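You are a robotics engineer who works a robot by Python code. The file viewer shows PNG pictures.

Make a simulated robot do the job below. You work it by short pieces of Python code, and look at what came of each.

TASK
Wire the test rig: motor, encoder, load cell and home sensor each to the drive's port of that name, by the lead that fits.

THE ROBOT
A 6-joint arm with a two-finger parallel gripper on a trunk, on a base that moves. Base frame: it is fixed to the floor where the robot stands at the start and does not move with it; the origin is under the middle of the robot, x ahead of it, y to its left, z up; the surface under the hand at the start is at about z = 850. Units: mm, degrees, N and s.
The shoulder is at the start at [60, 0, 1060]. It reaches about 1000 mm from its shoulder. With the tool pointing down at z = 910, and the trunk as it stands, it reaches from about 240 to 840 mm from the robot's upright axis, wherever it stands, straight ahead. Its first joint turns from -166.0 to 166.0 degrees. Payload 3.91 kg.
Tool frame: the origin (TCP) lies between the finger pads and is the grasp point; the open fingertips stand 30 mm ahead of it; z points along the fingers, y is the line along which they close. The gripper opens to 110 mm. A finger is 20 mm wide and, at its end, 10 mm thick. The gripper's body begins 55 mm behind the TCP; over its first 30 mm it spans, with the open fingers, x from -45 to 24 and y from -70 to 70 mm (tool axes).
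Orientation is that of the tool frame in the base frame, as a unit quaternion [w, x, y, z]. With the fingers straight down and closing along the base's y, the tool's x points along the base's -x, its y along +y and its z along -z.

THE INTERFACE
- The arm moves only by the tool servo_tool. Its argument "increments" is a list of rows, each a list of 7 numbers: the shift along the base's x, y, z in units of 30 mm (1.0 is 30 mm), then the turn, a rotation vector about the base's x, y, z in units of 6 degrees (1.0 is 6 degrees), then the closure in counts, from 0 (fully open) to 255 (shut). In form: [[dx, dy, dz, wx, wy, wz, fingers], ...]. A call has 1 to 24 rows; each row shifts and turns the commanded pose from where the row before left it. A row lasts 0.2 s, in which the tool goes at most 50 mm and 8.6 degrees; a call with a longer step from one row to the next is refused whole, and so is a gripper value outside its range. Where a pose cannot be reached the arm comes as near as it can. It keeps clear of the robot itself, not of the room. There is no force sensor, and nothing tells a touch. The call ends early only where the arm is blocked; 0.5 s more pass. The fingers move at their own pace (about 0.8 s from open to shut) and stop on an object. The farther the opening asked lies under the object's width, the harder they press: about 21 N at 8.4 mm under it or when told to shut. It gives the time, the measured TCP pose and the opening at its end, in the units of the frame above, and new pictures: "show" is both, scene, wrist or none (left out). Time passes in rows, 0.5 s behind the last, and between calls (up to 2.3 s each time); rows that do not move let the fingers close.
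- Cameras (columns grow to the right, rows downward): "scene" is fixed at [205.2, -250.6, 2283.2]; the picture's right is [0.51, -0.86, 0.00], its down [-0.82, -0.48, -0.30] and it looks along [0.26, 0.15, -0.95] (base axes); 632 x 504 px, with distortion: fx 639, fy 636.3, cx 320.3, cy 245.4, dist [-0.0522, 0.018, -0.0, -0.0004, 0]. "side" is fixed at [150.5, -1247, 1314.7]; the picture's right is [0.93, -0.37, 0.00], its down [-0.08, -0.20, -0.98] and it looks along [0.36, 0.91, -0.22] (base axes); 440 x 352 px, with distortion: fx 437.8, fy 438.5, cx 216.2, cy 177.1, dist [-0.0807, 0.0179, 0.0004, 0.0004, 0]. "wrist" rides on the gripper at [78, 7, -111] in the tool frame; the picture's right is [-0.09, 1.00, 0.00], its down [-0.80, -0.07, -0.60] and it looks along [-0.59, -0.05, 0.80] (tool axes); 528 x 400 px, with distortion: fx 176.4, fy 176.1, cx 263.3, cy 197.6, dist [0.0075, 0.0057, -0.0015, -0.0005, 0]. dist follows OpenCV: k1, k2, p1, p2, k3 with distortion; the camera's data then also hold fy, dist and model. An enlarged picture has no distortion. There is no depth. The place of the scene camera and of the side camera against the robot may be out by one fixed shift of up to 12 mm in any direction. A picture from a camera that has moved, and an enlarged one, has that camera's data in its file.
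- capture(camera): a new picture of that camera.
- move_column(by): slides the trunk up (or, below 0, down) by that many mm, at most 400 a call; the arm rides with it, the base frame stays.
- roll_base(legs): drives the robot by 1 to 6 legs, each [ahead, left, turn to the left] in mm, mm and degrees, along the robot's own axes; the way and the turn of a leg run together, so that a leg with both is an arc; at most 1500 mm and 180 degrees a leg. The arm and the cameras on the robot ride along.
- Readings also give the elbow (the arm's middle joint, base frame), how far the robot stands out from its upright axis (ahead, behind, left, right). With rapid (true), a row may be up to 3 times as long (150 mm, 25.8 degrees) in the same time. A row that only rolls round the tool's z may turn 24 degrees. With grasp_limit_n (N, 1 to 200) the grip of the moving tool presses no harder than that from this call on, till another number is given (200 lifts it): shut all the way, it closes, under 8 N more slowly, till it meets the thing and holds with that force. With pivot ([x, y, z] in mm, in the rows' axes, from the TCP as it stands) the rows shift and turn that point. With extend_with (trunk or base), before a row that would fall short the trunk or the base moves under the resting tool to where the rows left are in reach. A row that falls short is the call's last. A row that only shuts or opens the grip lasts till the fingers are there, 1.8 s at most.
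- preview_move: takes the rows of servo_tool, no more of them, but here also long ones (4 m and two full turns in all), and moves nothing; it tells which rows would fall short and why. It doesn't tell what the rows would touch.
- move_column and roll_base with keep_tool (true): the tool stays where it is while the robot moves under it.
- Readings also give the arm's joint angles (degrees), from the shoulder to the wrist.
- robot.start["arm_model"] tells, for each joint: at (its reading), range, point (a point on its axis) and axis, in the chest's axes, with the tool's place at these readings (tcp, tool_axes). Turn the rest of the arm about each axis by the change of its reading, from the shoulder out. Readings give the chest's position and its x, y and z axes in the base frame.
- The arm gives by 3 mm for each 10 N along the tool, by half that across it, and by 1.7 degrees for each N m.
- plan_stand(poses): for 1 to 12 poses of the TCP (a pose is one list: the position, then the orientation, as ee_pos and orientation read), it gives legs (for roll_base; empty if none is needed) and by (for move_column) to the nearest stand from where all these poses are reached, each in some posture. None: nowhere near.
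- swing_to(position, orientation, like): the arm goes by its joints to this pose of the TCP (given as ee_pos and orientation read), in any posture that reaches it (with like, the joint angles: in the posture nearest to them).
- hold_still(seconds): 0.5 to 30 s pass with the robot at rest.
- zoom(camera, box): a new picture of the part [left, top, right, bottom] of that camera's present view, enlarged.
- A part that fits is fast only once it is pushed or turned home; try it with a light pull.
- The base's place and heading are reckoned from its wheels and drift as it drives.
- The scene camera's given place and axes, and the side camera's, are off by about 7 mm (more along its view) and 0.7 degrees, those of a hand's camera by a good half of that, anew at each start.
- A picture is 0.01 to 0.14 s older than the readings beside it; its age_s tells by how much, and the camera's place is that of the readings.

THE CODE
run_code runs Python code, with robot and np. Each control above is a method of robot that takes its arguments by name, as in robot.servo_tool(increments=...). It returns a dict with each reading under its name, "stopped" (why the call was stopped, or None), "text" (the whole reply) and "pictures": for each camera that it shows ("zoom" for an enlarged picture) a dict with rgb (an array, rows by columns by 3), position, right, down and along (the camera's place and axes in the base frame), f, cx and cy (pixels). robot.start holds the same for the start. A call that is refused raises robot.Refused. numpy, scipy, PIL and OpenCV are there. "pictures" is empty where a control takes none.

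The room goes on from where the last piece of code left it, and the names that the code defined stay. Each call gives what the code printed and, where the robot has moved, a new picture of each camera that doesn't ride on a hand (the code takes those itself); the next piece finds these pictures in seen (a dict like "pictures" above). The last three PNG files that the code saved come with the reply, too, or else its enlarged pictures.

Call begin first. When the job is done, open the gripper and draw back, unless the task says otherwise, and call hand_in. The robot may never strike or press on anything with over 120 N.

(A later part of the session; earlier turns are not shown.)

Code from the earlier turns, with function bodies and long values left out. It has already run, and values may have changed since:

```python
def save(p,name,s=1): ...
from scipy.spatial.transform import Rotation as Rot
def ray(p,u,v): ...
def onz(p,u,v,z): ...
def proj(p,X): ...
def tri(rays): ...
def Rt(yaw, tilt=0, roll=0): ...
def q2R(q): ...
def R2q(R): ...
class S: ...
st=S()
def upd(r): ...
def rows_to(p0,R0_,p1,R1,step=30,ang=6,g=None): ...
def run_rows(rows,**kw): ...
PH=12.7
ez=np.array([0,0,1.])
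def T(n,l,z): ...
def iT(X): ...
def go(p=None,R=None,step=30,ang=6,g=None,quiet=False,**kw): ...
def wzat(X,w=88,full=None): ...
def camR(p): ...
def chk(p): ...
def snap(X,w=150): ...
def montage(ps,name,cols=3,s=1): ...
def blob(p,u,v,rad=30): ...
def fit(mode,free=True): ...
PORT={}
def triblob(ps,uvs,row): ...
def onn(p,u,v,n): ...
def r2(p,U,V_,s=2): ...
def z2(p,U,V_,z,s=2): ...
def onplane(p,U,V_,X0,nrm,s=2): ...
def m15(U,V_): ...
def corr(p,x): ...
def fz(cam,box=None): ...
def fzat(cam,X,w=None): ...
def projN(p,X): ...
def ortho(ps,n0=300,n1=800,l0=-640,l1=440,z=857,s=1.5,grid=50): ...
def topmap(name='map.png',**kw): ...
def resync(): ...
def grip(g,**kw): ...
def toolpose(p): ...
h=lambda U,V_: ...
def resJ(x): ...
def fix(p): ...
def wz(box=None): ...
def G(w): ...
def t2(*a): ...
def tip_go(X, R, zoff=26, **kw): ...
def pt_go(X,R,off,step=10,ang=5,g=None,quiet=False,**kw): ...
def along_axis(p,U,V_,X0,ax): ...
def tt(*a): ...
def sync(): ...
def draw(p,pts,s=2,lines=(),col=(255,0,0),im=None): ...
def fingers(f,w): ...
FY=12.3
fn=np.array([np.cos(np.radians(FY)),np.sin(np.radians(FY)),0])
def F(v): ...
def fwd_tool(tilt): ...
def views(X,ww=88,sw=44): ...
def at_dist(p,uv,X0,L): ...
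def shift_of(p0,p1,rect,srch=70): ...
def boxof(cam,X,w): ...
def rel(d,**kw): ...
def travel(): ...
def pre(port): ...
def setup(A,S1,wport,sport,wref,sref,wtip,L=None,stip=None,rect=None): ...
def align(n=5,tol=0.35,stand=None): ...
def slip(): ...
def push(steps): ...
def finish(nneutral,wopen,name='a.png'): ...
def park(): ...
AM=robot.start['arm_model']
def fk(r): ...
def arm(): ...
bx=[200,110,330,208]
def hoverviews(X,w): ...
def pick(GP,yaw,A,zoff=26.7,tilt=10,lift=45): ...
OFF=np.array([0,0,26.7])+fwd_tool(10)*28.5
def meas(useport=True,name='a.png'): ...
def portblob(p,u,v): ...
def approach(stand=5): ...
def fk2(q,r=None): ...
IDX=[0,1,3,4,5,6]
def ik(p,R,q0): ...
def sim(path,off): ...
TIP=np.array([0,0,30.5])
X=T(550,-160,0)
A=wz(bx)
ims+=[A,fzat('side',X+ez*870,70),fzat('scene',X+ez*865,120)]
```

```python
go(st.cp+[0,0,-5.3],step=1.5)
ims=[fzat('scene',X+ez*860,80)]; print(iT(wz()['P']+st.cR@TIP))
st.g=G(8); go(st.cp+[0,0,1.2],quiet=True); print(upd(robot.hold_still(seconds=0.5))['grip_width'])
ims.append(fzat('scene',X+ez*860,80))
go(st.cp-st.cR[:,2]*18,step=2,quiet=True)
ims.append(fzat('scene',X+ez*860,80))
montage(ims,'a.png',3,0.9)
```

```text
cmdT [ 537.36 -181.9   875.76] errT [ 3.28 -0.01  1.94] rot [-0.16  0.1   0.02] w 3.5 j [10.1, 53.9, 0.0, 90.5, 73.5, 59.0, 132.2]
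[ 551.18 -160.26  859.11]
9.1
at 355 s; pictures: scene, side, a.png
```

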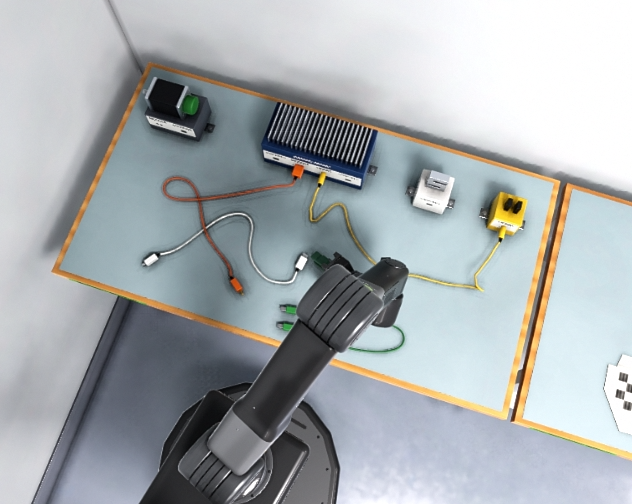

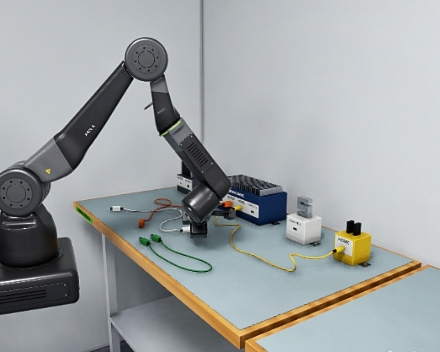

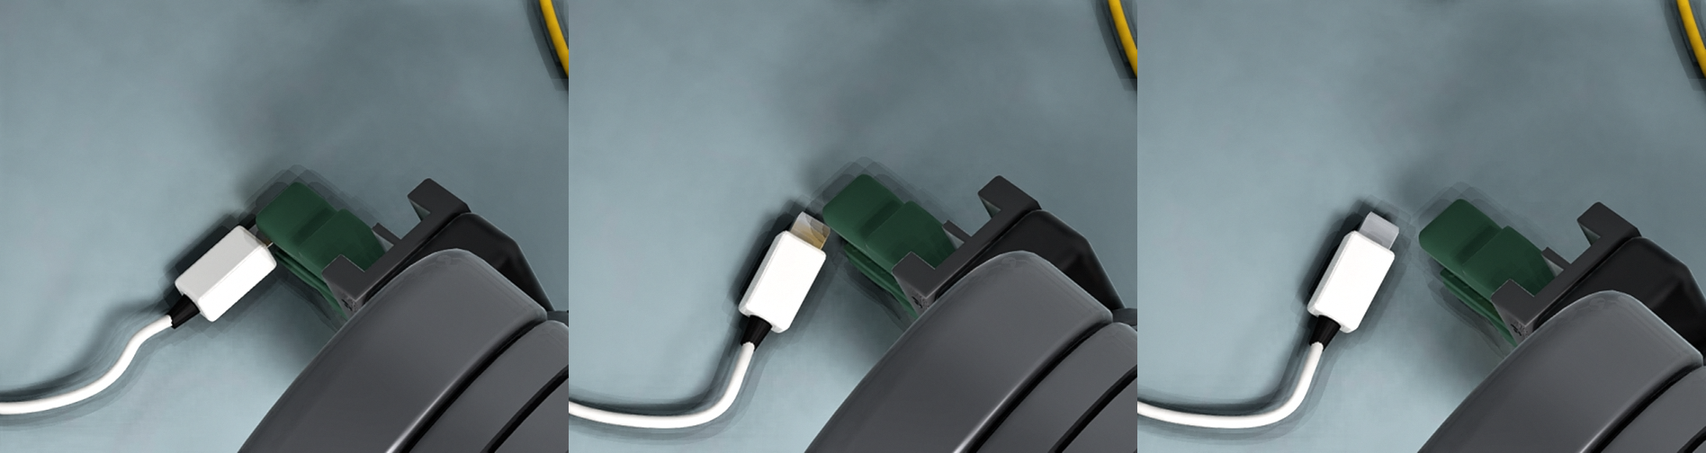

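```python
go(st.cp+[0,0,50],step=10,quiet=True)
pt_go(T(520,-140,960),Rt(PH-165,0,-30),TIP,step=15,ang=5,quiet=True,g=G(26))
pt_go(T(480,-80,960),Rt(PH-127,0),TIP,step=15,ang=5,quiet=True)
go(T(430,-15,945),Rt(PH-127,0),quiet=True); sync()
go(T(430,-15,918),Rt(PH-127,0),step=8)
A,S1=hoverviews(T(430,-15,860),26)
```

```text
cmdT [430. -15. 918.] errT [0.66 0.57 1.3 ] rot [ 0.09 -0.35 -0.2 ] w 26.0 j [-41.2, 35.0, 0.0, 107.3, -0.1, 37.4, 155.6]
[array([356.75, 263.45]), array([506.84, 265.55]), array([380.25, 231.16]), array([528.36, 233.2 ])]
at 365 s; pictures: scene, side, a.png, b.png
```

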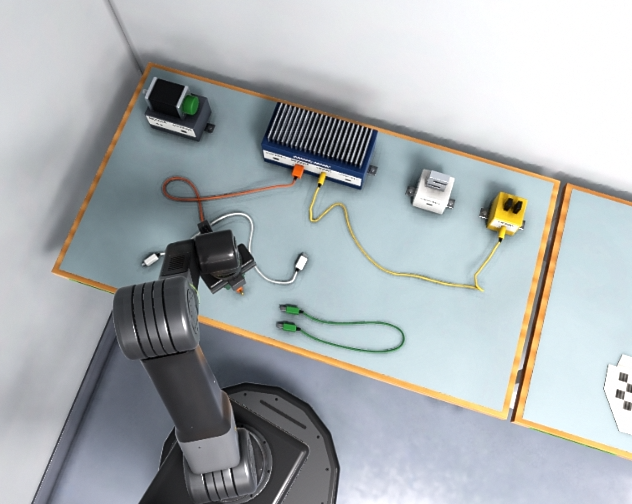

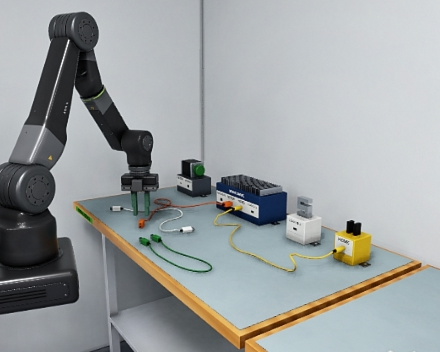

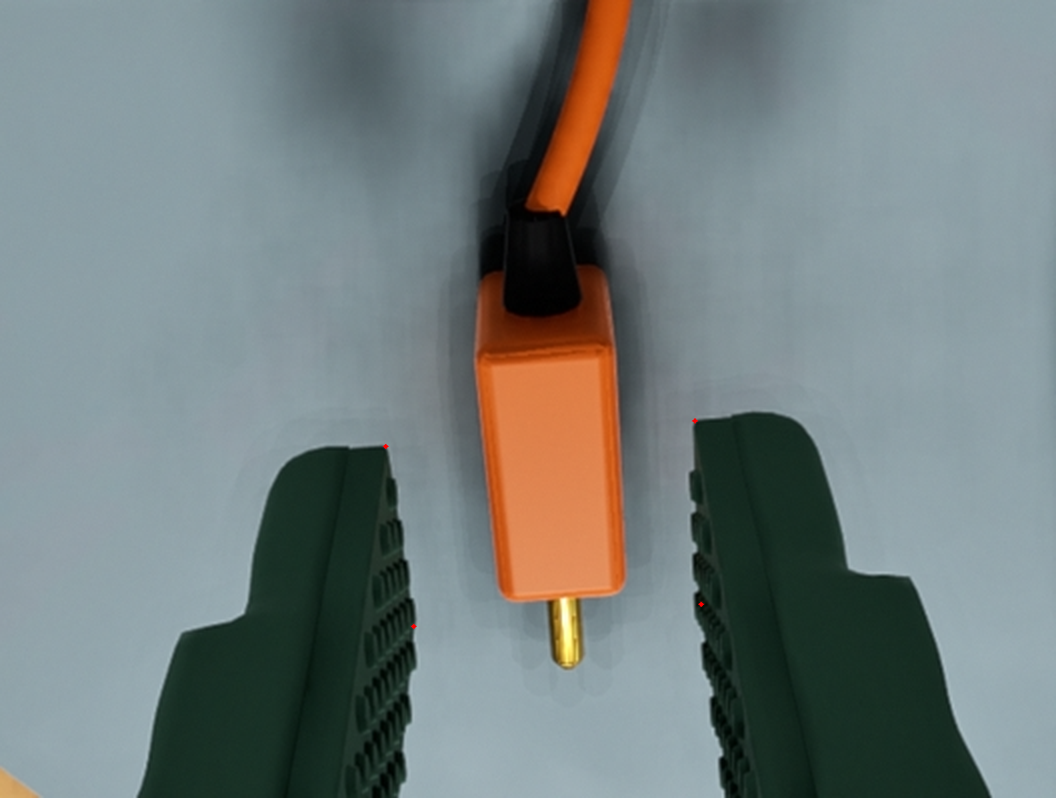

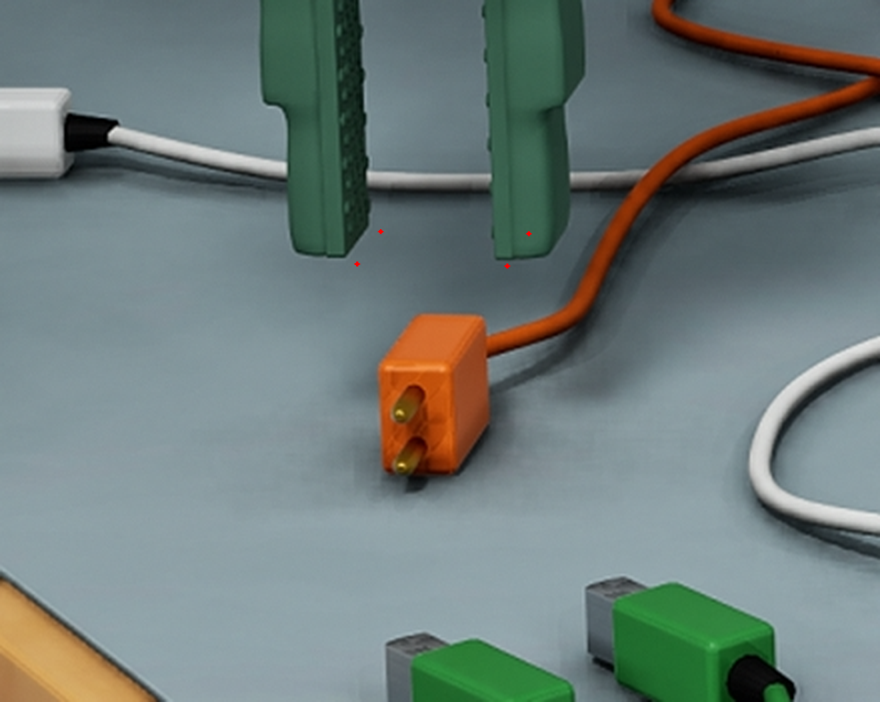

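```python
sh=np.array([11,6.5])
pt=t2((A,(567,666)),(S1,tuple(np.array((399,412))+sh))); zt=pt[2]+6
f1=z2(A,562,598,zt); f2=z2(A,546,351,zt); print(np.linalg.norm(f1-f2))
axh=f1-f2; axh/=np.linalg.norm(axh); yaw=np.degrees(np.arctan2(axh[1],axh[0])); print(yaw-PH)
GP=(f1+f2)/2; GP[2]=zt-11
ims=pick(GP,yaw,A,zoff=33,tilt=0,lift=70); montage(ims,'c.png',3)
CEN=np.array([0,0,33.])
X=T(625,315,0)
sim([(T(450,200,970),Rt(PH-70,0)),(T(580,315,960),Rt(PH,0)),(X+ez*950,Rt(PH,0,56)),(X+ez*1005,Rt(PH,0,100)),(X+ez*940,Rt(PH,0,56)),(X+ez*862,Rt(PH,0,56))],CEN)
```

```text
[412.73 -40.88 865.06] [0.03, 0.03]
28.304452291344624
-128.37296114933352
cmdT [429.59 -19.65 893.06] errT [1.11 4.9  1.84] rot [-0.38  0.17 -0.06] w 26.0 j [-40.9, 38.3, 0.0, 107.9, 0.0, 34.1, 156.5]
w 12.9
q [-61.  38.   0.  81.   0.  61. 118.] maxstep 4.0 min|j6| 46.0 e 0.0 wrist [ 450.  200. 1208.] fore [ 402.  243. 1208.]
q [-59.  60.   0.  41.   0.  79.  47.] maxstep 5.0 min|j6| 61.0 e 0.0 wrist [ 580.  315. 1198.] fore [ 533.  360. 1198.]
q [-40.  58.   0.  56.  64.  55.  -7.] maxstep 7.0 min|j6| 53.0 e 0.0 wrist [ 625.  118. 1083.] fore [ 633.  154. 1137.]
q [-32.  68.   0.  57. 110.  81. -39.] maxstep 7.0 min|j6| 55.0 e 0.0 wrist [625.  81. 964.] fore [ 666.   72. 1014.]
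q [-40.  59.   0.  56.  65.  55.  -8.] maxstep 7.0 min|j6| 55.0 e 0.0 wrist [ 625.  118. 1073.] fore [ 634.  154. 1126.]
q [-40.  66.   0.  55.  69.  52. -16.] maxstep 4.0 min|j6| 52.0 e 0.0 wrist [625. 118. 995.] fore [ 643.  153. 1047.]
at 370 s; pictures: scene, side, c.png
```

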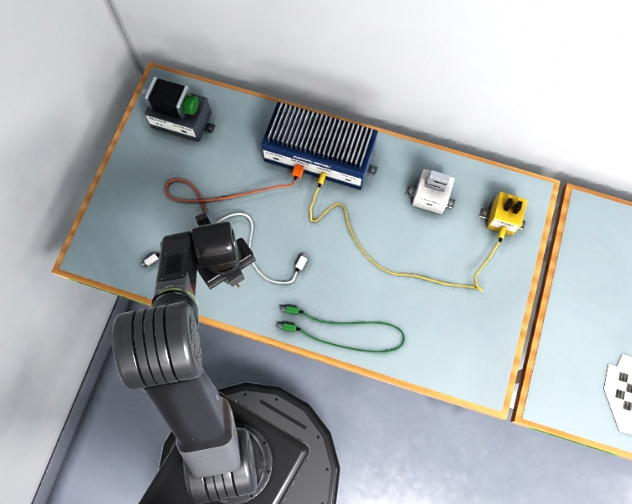

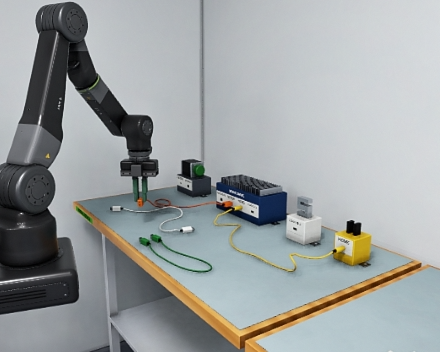

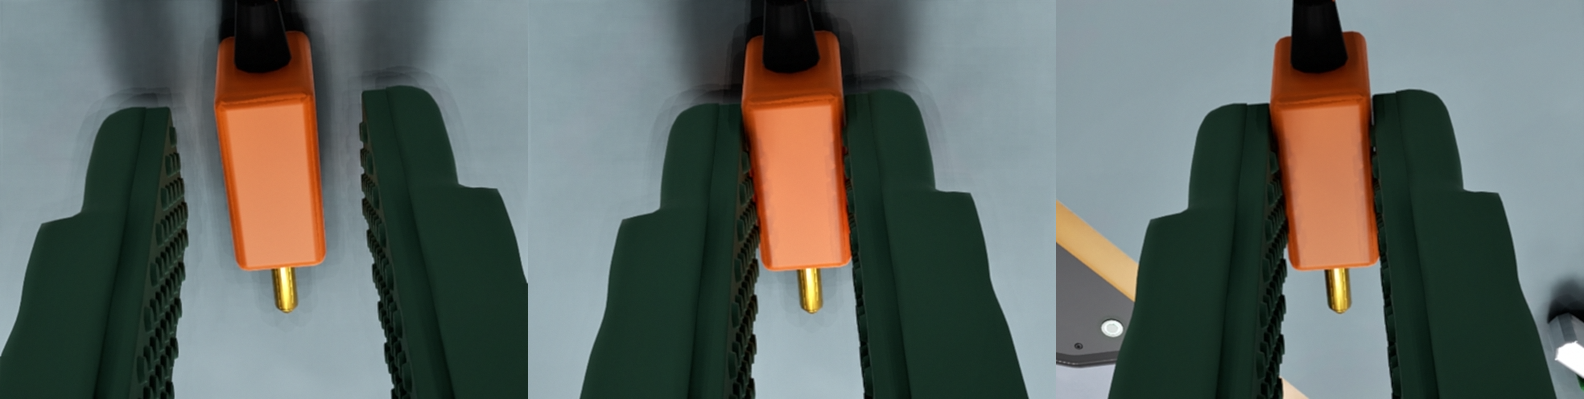

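```python
def rollto(X,yaw,off,sg=1,th=56,zover=1005,zlow=866):
    pt_go(X+ez*950,Rt(yaw,0,sg*th),off,step=10,ang=4,quiet=True)
    pt_go(X+ez*zover,Rt(yaw,0,sg*100),off,step=10,ang=4,quiet=True)
    robot.hold_still(seconds=1)
    pt_go(X+ez*935,Rt(yaw,0,sg*th),off,step=10,ang=4,quiet=True)
    pt_go(X+ez*880,Rt(yaw,0,sg*th),off,step=8,quiet=True); sync()
    pt_go(X+ez*zlow,Rt(yaw,0,sg*th),off,step=4)
    A=wz(bx); print('centre',iT(A['P']+A['Rt']@off)); return A
pt_go(T(470,190,975),Rt(PH-70,0),CEN,step=12,ang=5,quiet=True)
pt_go(T(580,315,960),Rt(PH,0),CEN,step=12,ang=5)
A=rollto(X,PH,CEN)
montage([A,fzat('scene',T(580,200,865),200)],'a.png',2,1.3)
```

```text
cmdT [580. 315. 993.] errT [-2.35  1.65  1.6 ] rot [-0.44 -0.16 -0.18] w 13.0 j [-59.6, 59.2, 0.0, 42.0, -0.3, 78.7, 47.0]
cmdT [625.   287.64 884.45] errT [0.58 0.17 0.45] rot [ 0.14  0.32 -0.06] w 12.9 j [-39.3, 65.6, 0.0, 55.7, 69.3, 52.8, -15.9]
centre [625.7  313.75 866.64]
at 391 s; pictures: scene, side, a.png
```

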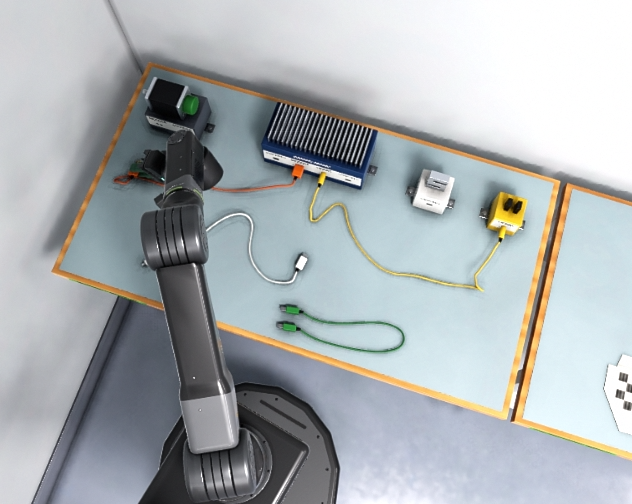

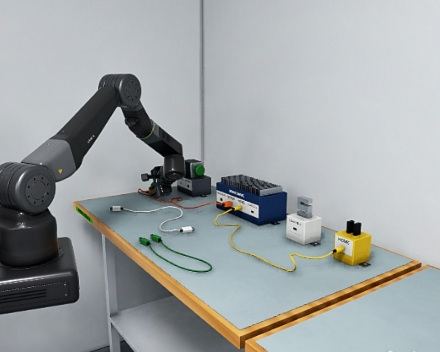

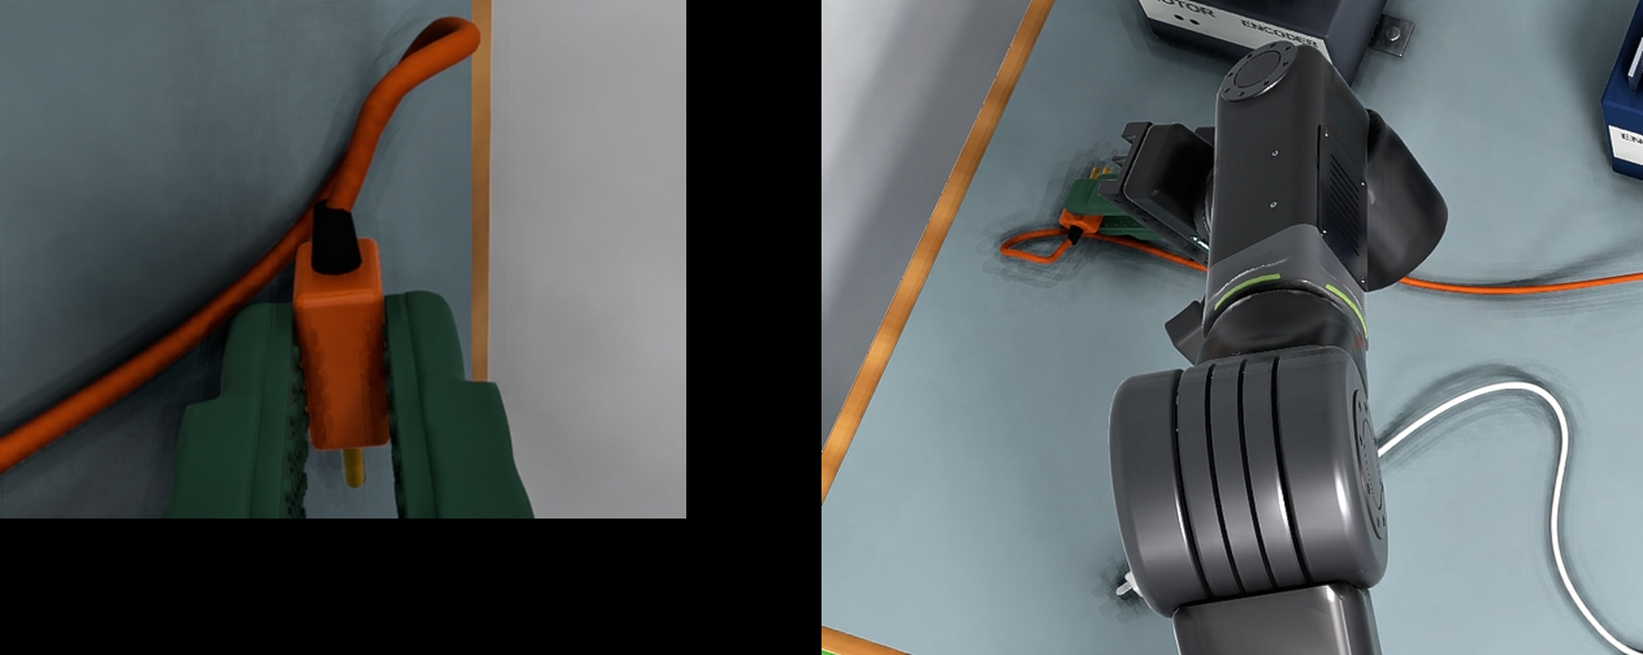

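```python
X=T(653,310,0)
pt_go(X+ez*872,Rt(PH,0,56),CEN,step=5,quiet=True)
pt_go(X+ez*866,Rt(PH,0,56),CEN,step=3)
A=wz(bx); print('centre',iT(A['P']+A['Rt']@CEN))
montage([A,fzat('scene',X+ez*865,100)],'a.png',2,1.3)
```

```text
cmdT [653.   282.64 884.45] errT [ 2.03 -1.06 -1.25] rot [-0.11  0.23  0.04] w 12.9 j [-38.1, 67.8, 0.0, 50.5, 66.8, 54.8, -12.9]
centre [653.65 311.05 865.54]
at 394 s; pictures: scene, side, a.png
```

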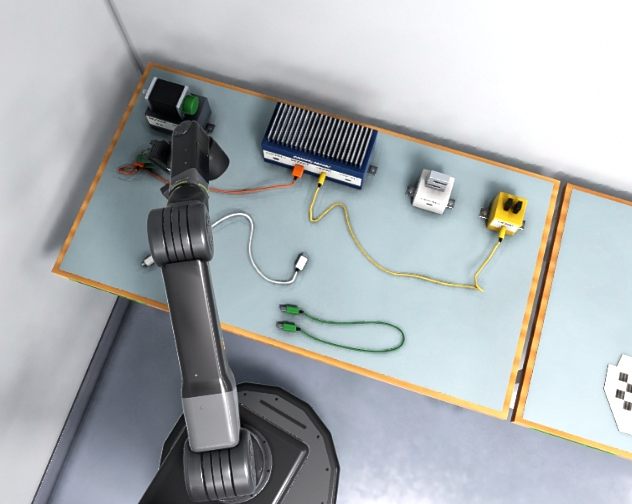

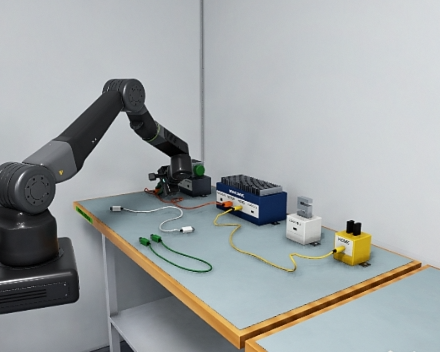

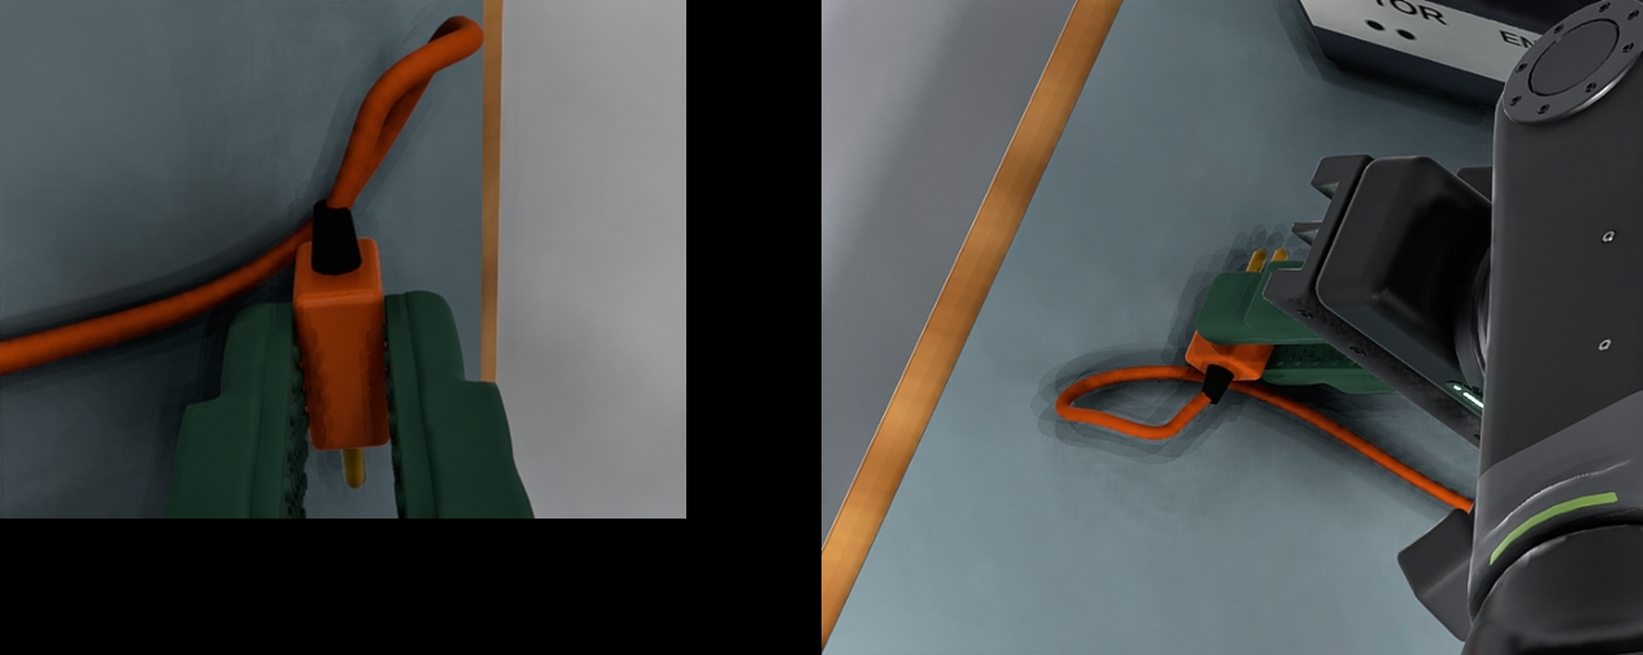

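```python
ims=[]
go(st.cp+[0,0,-2],step=1,quiet=True); ims.append(wz(bx))
go(st.cp+[0,0,-1.5],step=1); ims.append(wz(bx)); print(iT(ims[-1]['P']+st.cR@CEN))
ims.append(fzat('scene',X+ez*860,60))
montage(ims,'a.png',3,0.95)
```

```text
cmdT [653.   282.64 880.95] errT [ 0.3  -0.57  0.35] rot [ 0.15  0.16 -0.01] w 12.9 j [-38.0, 68.1, 0.0, 50.5, 67.1, 54.8, -13.4]
[652.81 309.76 863.01]
at 395 s; pictures: scene, side, a.png
```

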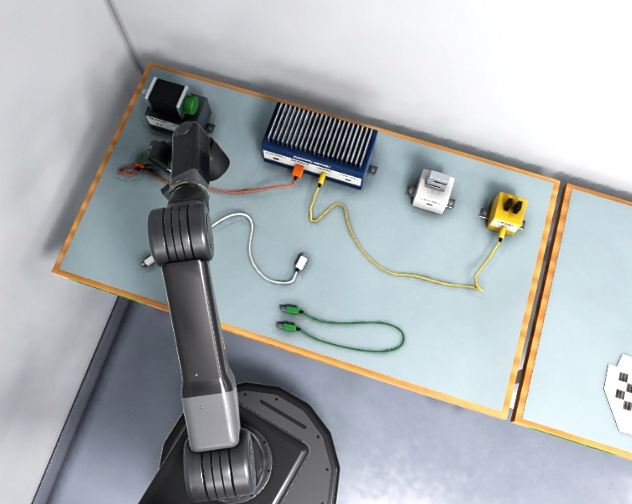

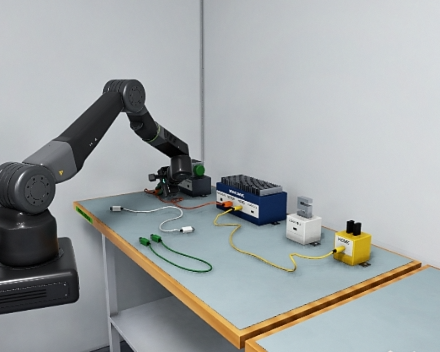

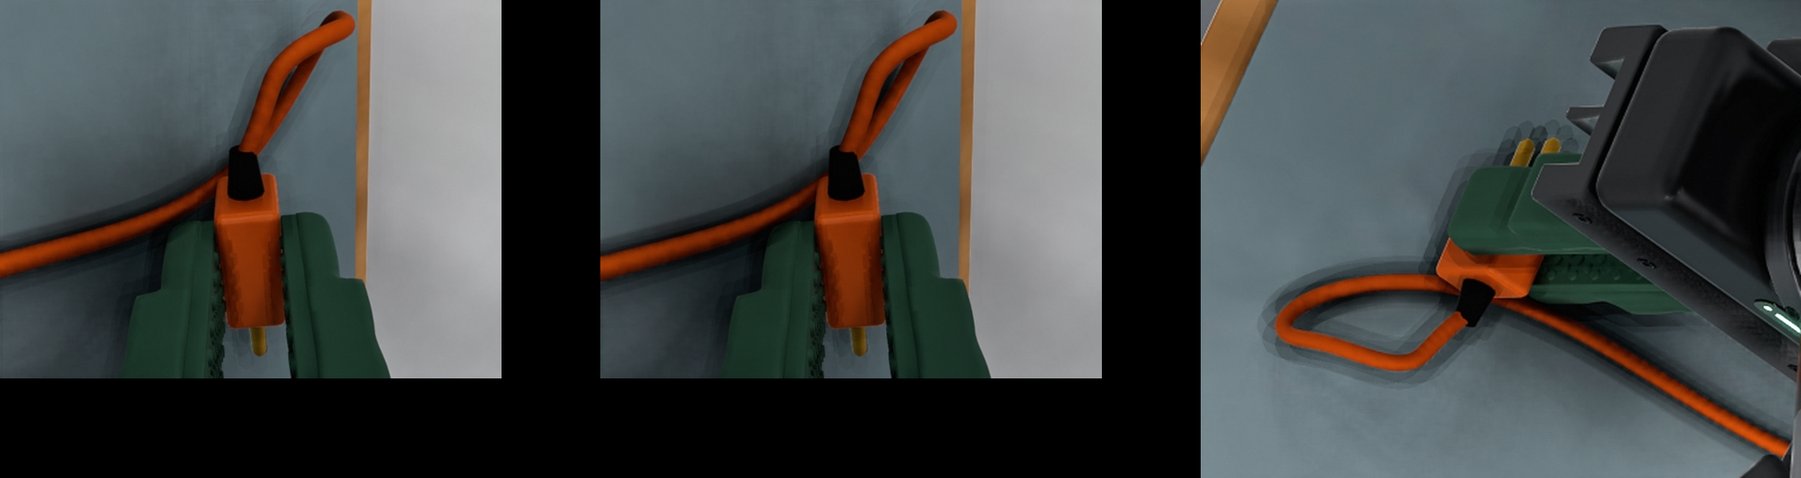

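```python
def letgo(w):
    st.g=G(w); go(st.cp+[0,0,1.0],quiet=True); print(upd(robot.hold_still(seconds=0.5))['grip_width'])
    a=wz(bx)
    go(st.cp-st.cR[:,2]*20,step=2,quiet=True)
    b=wz(bx); go(st.cp+[0,0,40],step=10,quiet=True); return [a,b]
go(st.cp+[0,0,-0.7],step=1,quiet=True)
ims=letgo(17.5); montage(ims,'c.png',2)
pt_go(T(650,305,915),Rt(PH,10),CEN,step=10,ang=5,g=G(36),quiet=True); f=sync()
tip_go(T(650,305,882),Rt(PH,10),zoff=26.7,step=8)
A,S1=hoverviews(T(650,305,857),36)
```

```text
16.4
cmdT [645.36 305.   908.29] errT [-0.43 -0.44 -0.49] rot [-0.18 -0.29  0.3 ] w 35.7 j [-57.0, 67.3, 0.0, 42.4, -8.0, 63.2, 47.2]
[array([510.58, 294.09]), array([435.76, 261.75]), array([437.16, 319.81]), array([363.17, 286.86])]
at 404 s; pictures: scene, side, c.png, a.png, b.png
```

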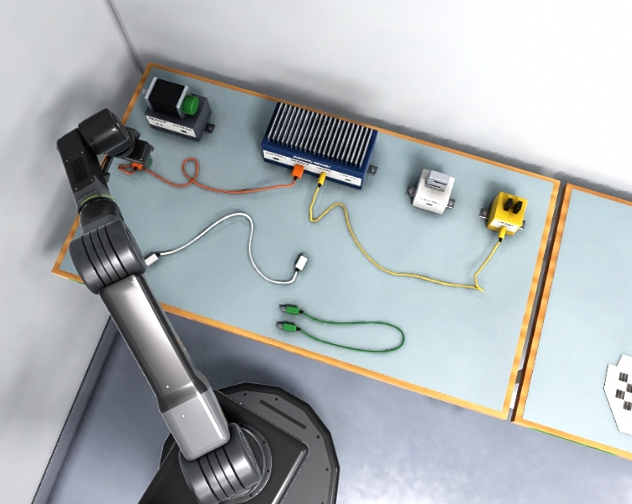

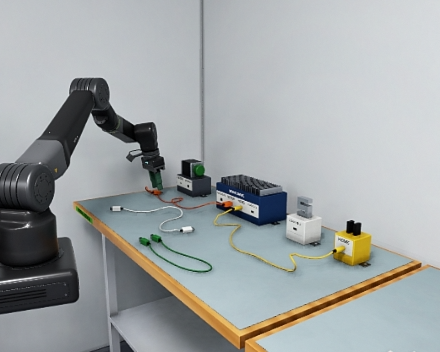

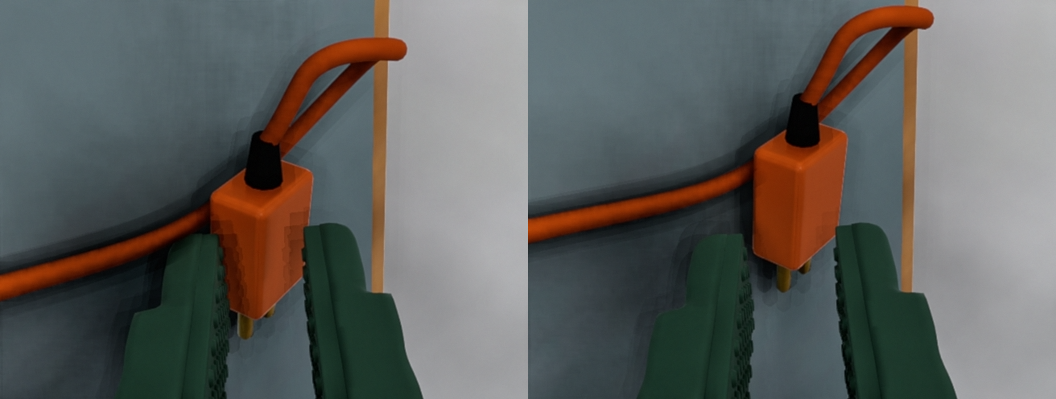

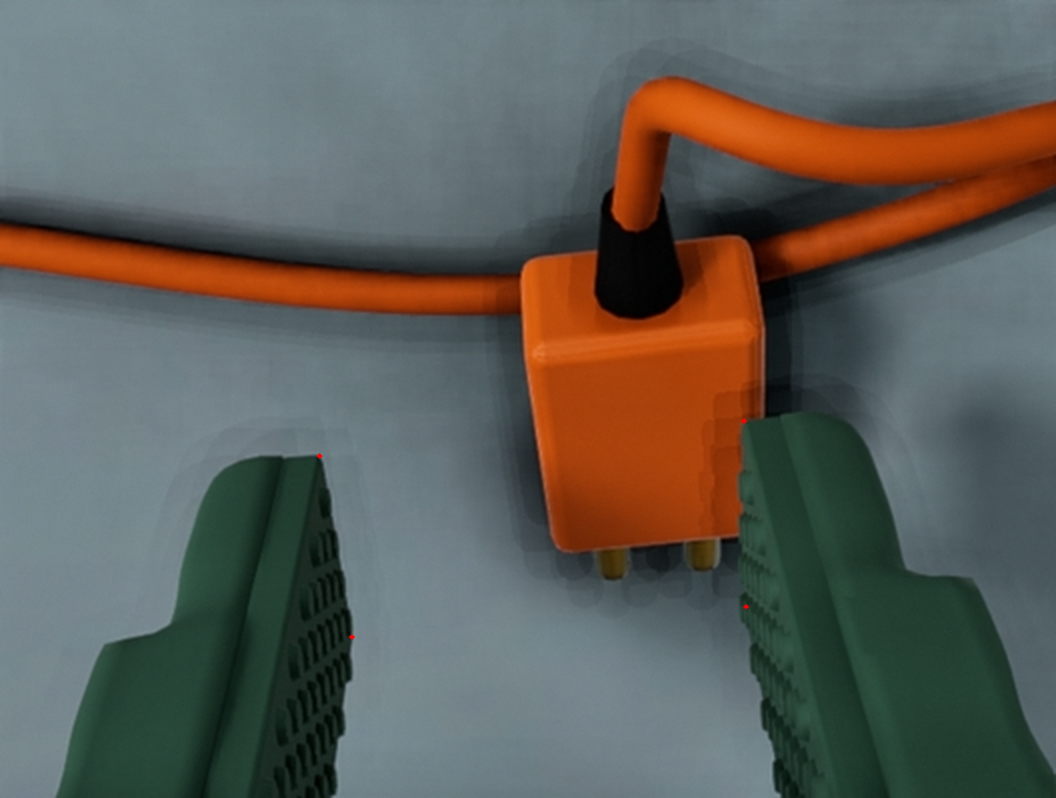

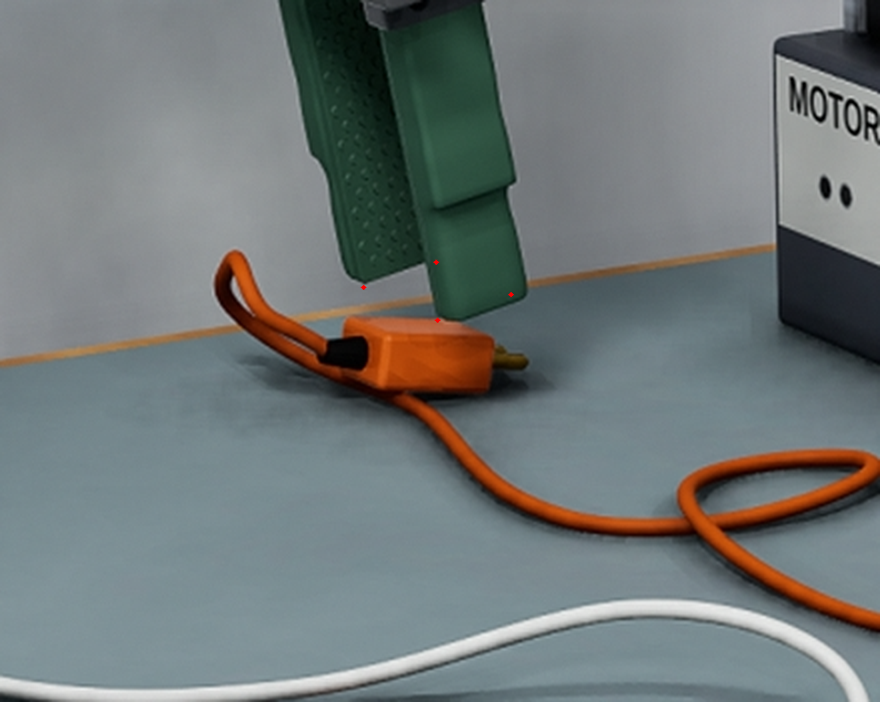

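```python
sh=np.array([0,5]); s=lambda u,v: tuple(np.array((u,v))+sh)
p1=t2((A,(612,578)),(S1,s(528,362))); p2=t2((A,(703,570)),(S1,s(508,350))); bb=t2((A,(639,289)),(S1,s(358,353)))
ax=(p1+p2)/2-bb; L=np.linalg.norm(ax); ax/=L; yaw=np.degrees(np.arctan2(ax[1],ax[0])); pitch=np.degrees(np.arcsin(ax[2])); print(L,yaw-PH,pitch)
GP=bb+ax*13.5
ims=pick(GP,yaw,A,tilt=10+pitch); montage(ims,'c.png',3)
PM=(PORT['mM1']+PORT['mM2'])/2
pt_go(PM-fn*45,Rt(FY,10),OFF,step=10,quiet=True); sync()
pt_go(PM-fn*15,Rt(FY,10),OFF,step=8)
A,S1=pre(PM)
```

```text
[677.74 312.89 853.4 ] [0.19, 0.19]
[677.48 323.09 853.93] [0.12, 0.12]
[635.66 316.82 860.96] [0.39, 0.39]
42.597233609733465 1.5953366925100276 -9.864401737699668
cmdT [648.89 317.19 885.35] errT [-0.7  -2.28  0.85] rot [ 0.07  0.26 -0.05] w 35.7 j [-55.5, 74.2, 0.0, 28.8, 0.1, 76.8, 41.3]
w 21.0
cmdT [702.85 293.7  915.68] errT [ 1.38 -1.67 -1.08] rot [ 0.07  0.08 -0.07] w 20.9 j [-53.1, 73.3, 0.0, 27.9, -6.7, 71.1, 42.4]
at 412 s; pictures: scene, side, c.png, a.png, b.png
```

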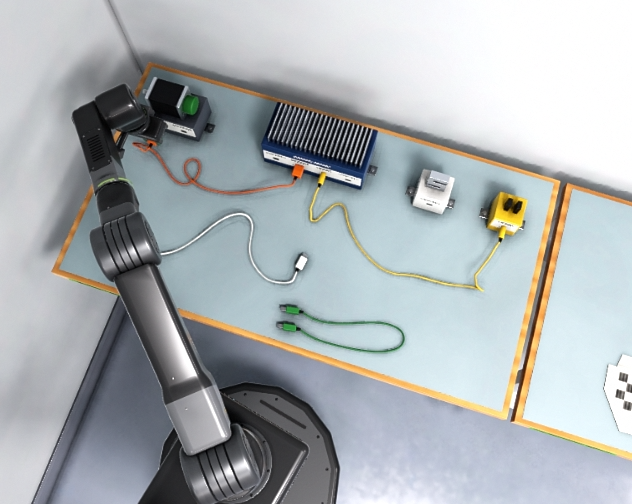

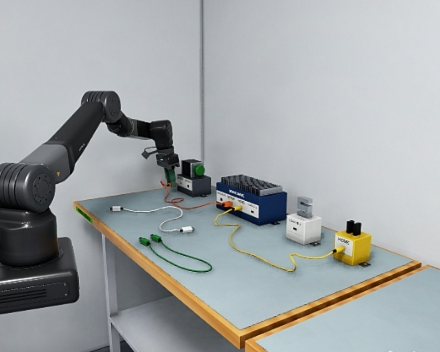

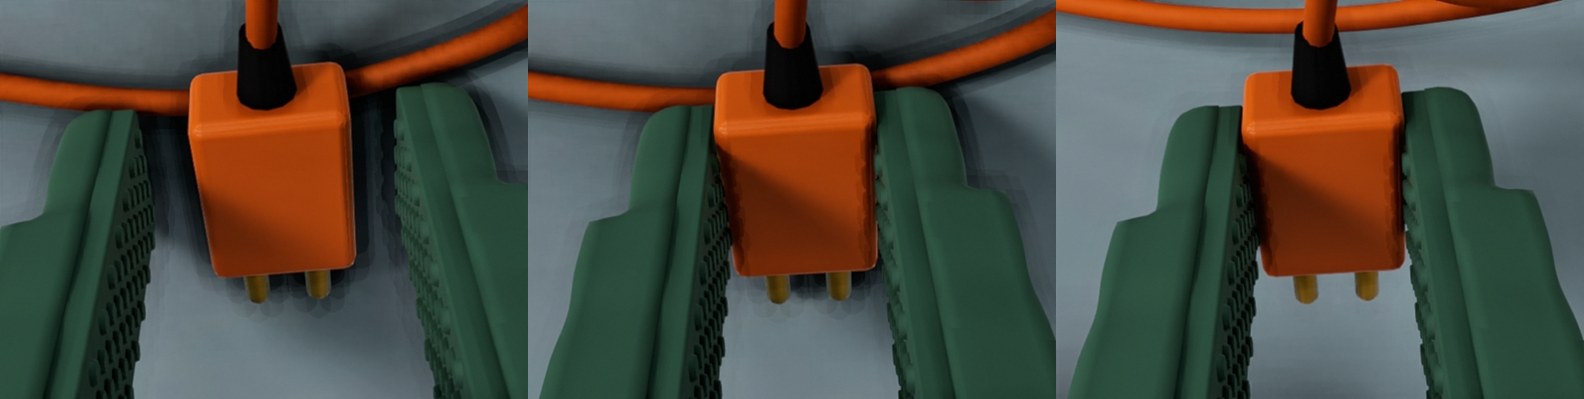

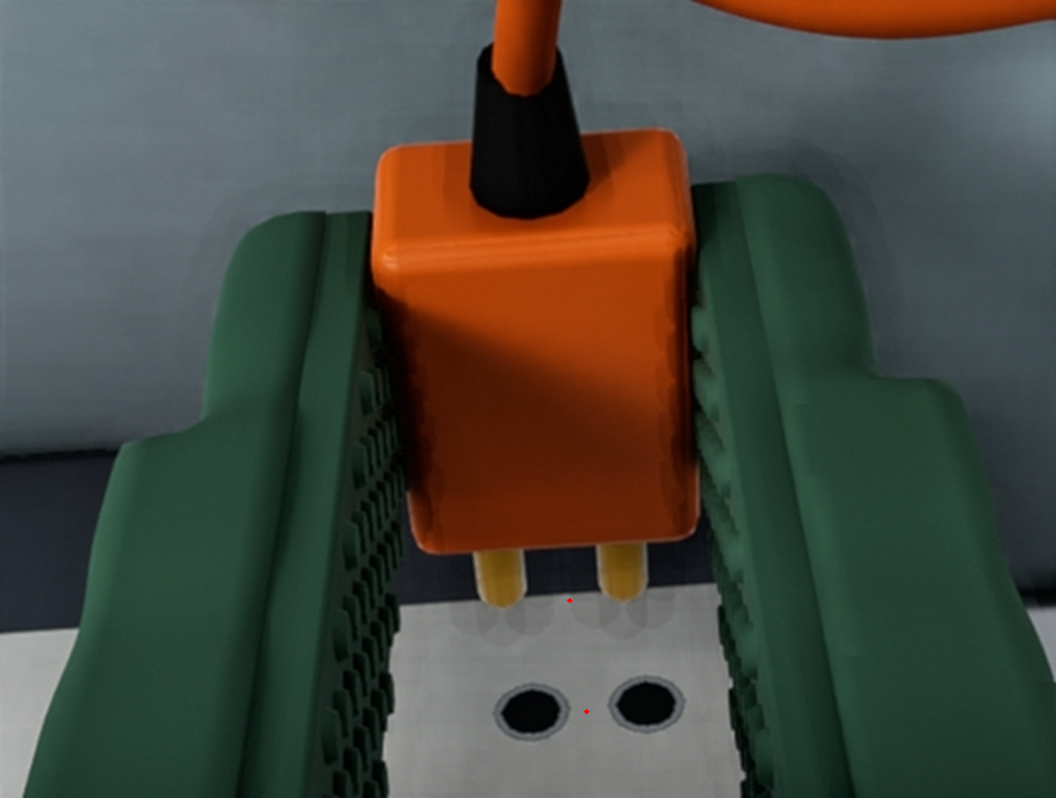

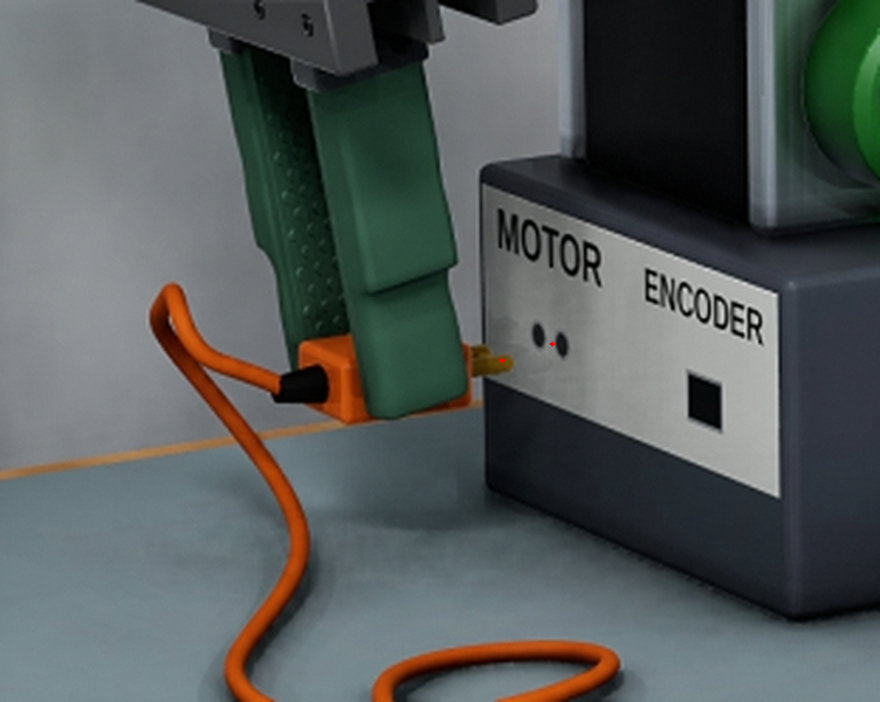

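```python
d=setup(A,S1,(589.5,707.5),(550.5,339.5),(529,183),(320,385),(562,580.5),40.3,(493.5,358.5),(300,335,440,422))
rel([d[0]-9,d[1],d[2]],step=3,quiet=True)
d=approach(6)
rel([1.5,d[1]*0.6,d[2]*0.6],step=1,quiet=True); d=meas(name='a.png')
```

```text
[750.58 293.63 889.9 ] [0.43, 0.43]
[696.08 293.31 887.87] [0.06, 0.06]
by length: port-tip [14.2   1.26  2.52] yaw -0.7993317643178993 pitch -0.6958473928347478
[736.23 292.42 888.03] [0.38, 0.38]
by stereo: port-tip [14.34  1.31  1.87] yaw -0.8718358465980911 pitch 0.22657514361829426 len 40.15344154951339
port-tip [9.47 0.   0.26] [0.04, 0.04] [0.32, 0.32] q 0.98
port-tip [ 5.66 -0.12  0.33] [0.29, 0.29] [0.02, 0.02] q 0.98
port-tip [ 4.14  0.35 -0.91] [0.56, 0.56] [0.6, 0.6] q 0.98
at 415 s; pictures: scene, side, a.png
```

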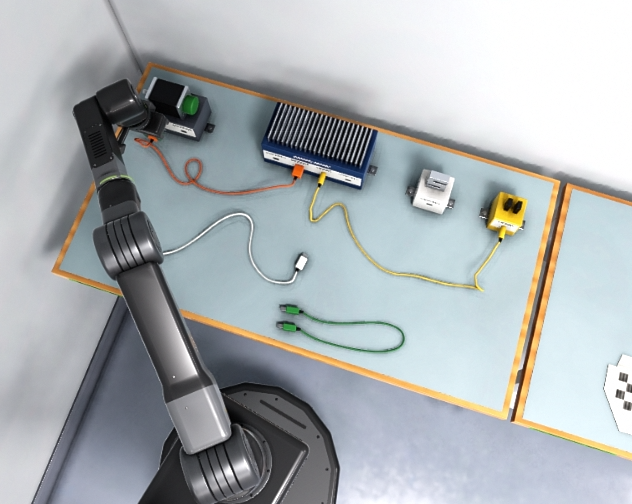

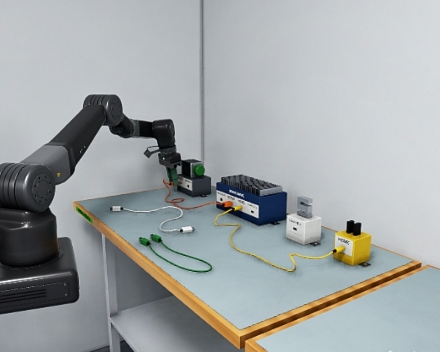

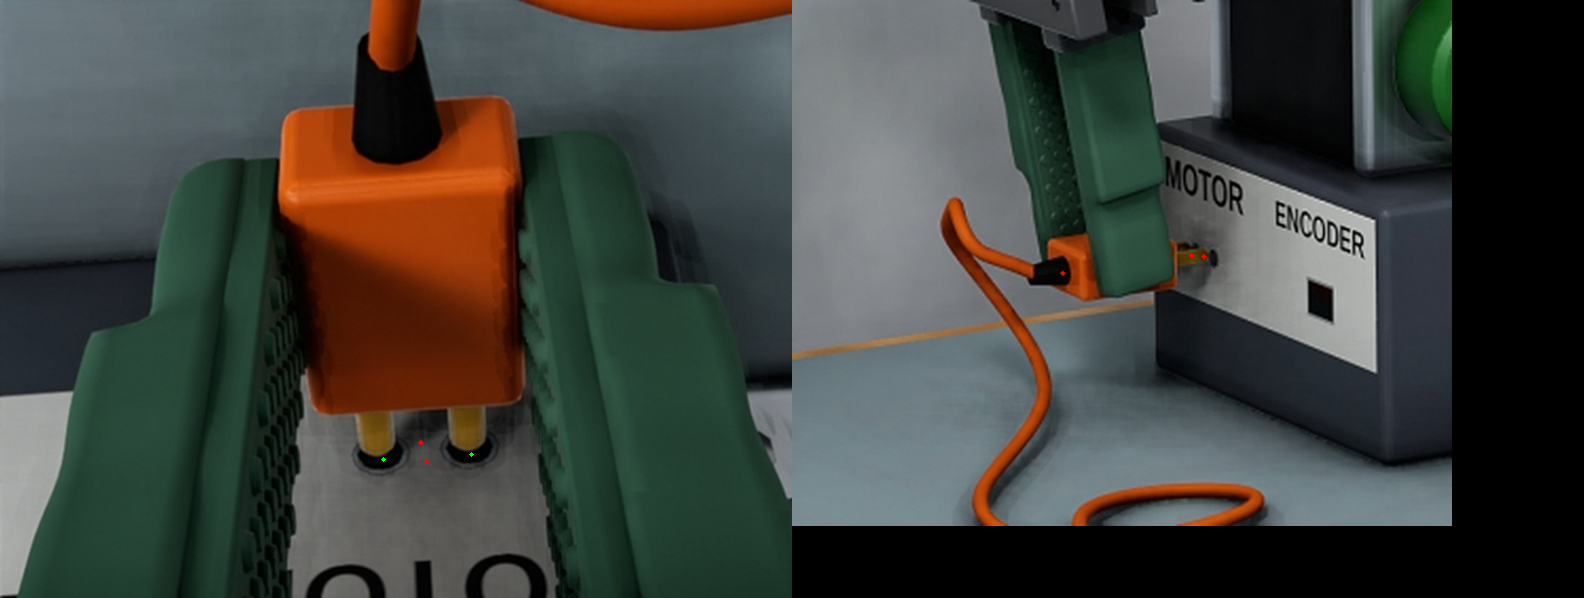

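```python
rel([0.5,0.1,-0.8],step=1,quiet=True)
push([0.5,2.5,2.5,2.5])
meas(False,'a.png')
```

```text
step 0.5 cmd n 712.0 gap [ 3.73 -0.89] q 0.98 err [ 1.13 -1.89 -1.14] rot [0.18 0.09 0.05] slip [-0.39 -0.04]
step 2.5 cmd n 714.5 gap [1.03 0.25] q 0.97 err [ 1.62 -2.24 -1.34] rot [ 0.07  0.08 -0.07] slip [-0.5  -0.08]
step 2.5 cmd n 717.0 gap [-0.71 -0.11] q 0.97 err [ 1.37 -2.73 -1.34] rot [0.07 0.08 0.04] slip [-0.3   0.77]
step 2.5 cmd n 719.5 gap [-2.27 -0.2 ] q 0.97 err [ 0.88 -1.94  0.86] rot [-0.06  0.19  0.02] slip [-0.46  0.68]
port-tip(no blob) [-2.07  1.1  -0.34] [0.1, 0.1] q 0.97
at 418 s; pictures: scene, side, a.png
```

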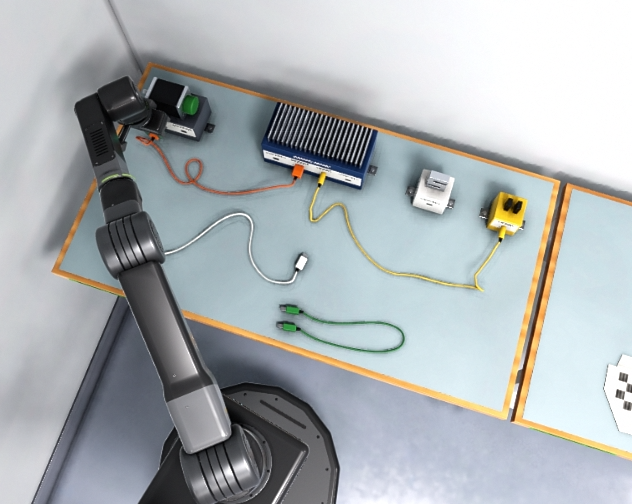

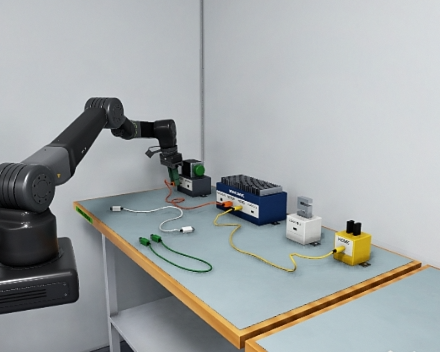

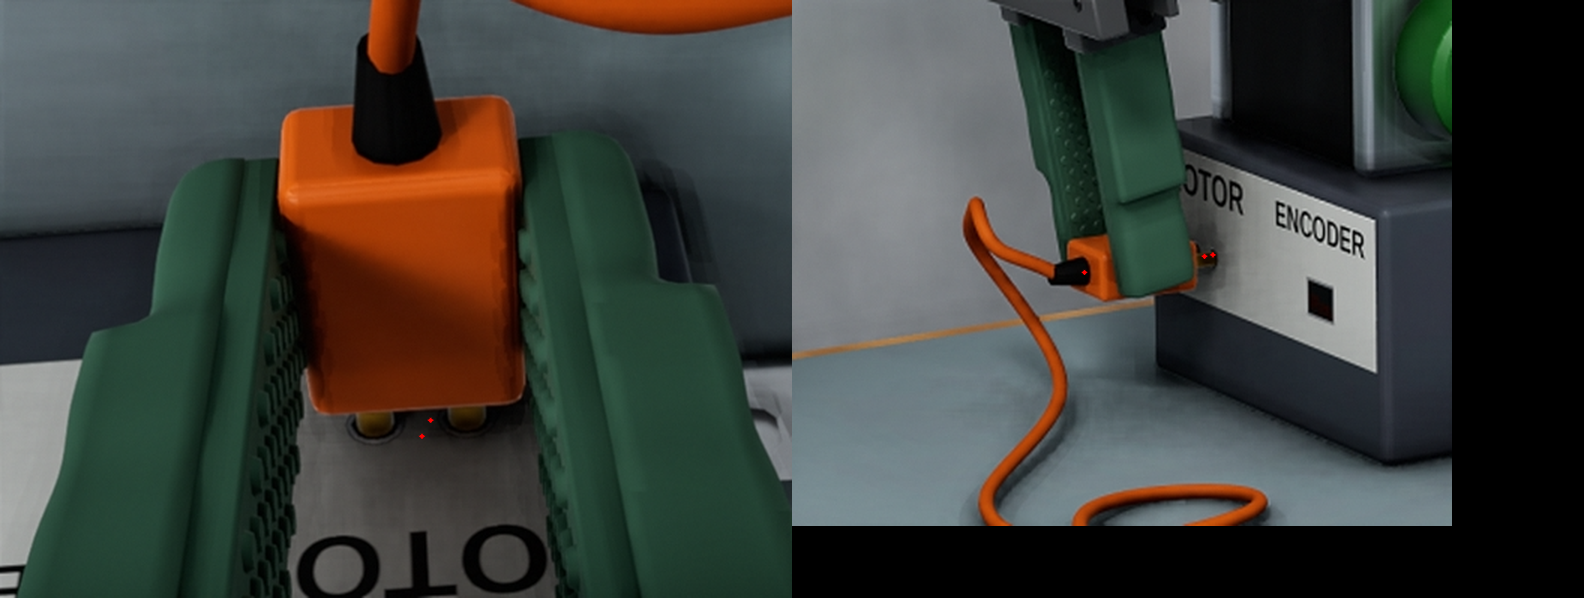

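```python
push([2.5,2.5,2.5])
S2=fzat('side',T(750,293,945),50); save(S2,'a.png',2)
print('front corner',iT(st.p+st.R@[-45,0,-55]),iT(st.p+st.R@[-45,0,-85]))
```

```text
step 2.5 cmd n 722.0 gap [-4.01 -0.26] q 0.97 err [-0.7  -1.94 -0.44] rot [-0.05  0.19 -0.09] slip [-0.46  0.7 ]
step 2.5 cmd n 724.5 gap [-5.14 -0.56] q 0.97 err [-2.04 -1.78 -1.64] rot [-0.2   0.52 -0.1 ] slip [-0.72  0.61]
step 2.5 cmd n 727.0 gap [-6.07 -0.55] q 0.97 err [-3.89 -1.61  0.16] rot [-0.33  0.62 -0.11] slip [-1.16  0.5 ]
front corner [760.7  293.13 979.16] [ 755.84  293.27 1008.77]
at 420 s; pictures: scene, side, a.png
```

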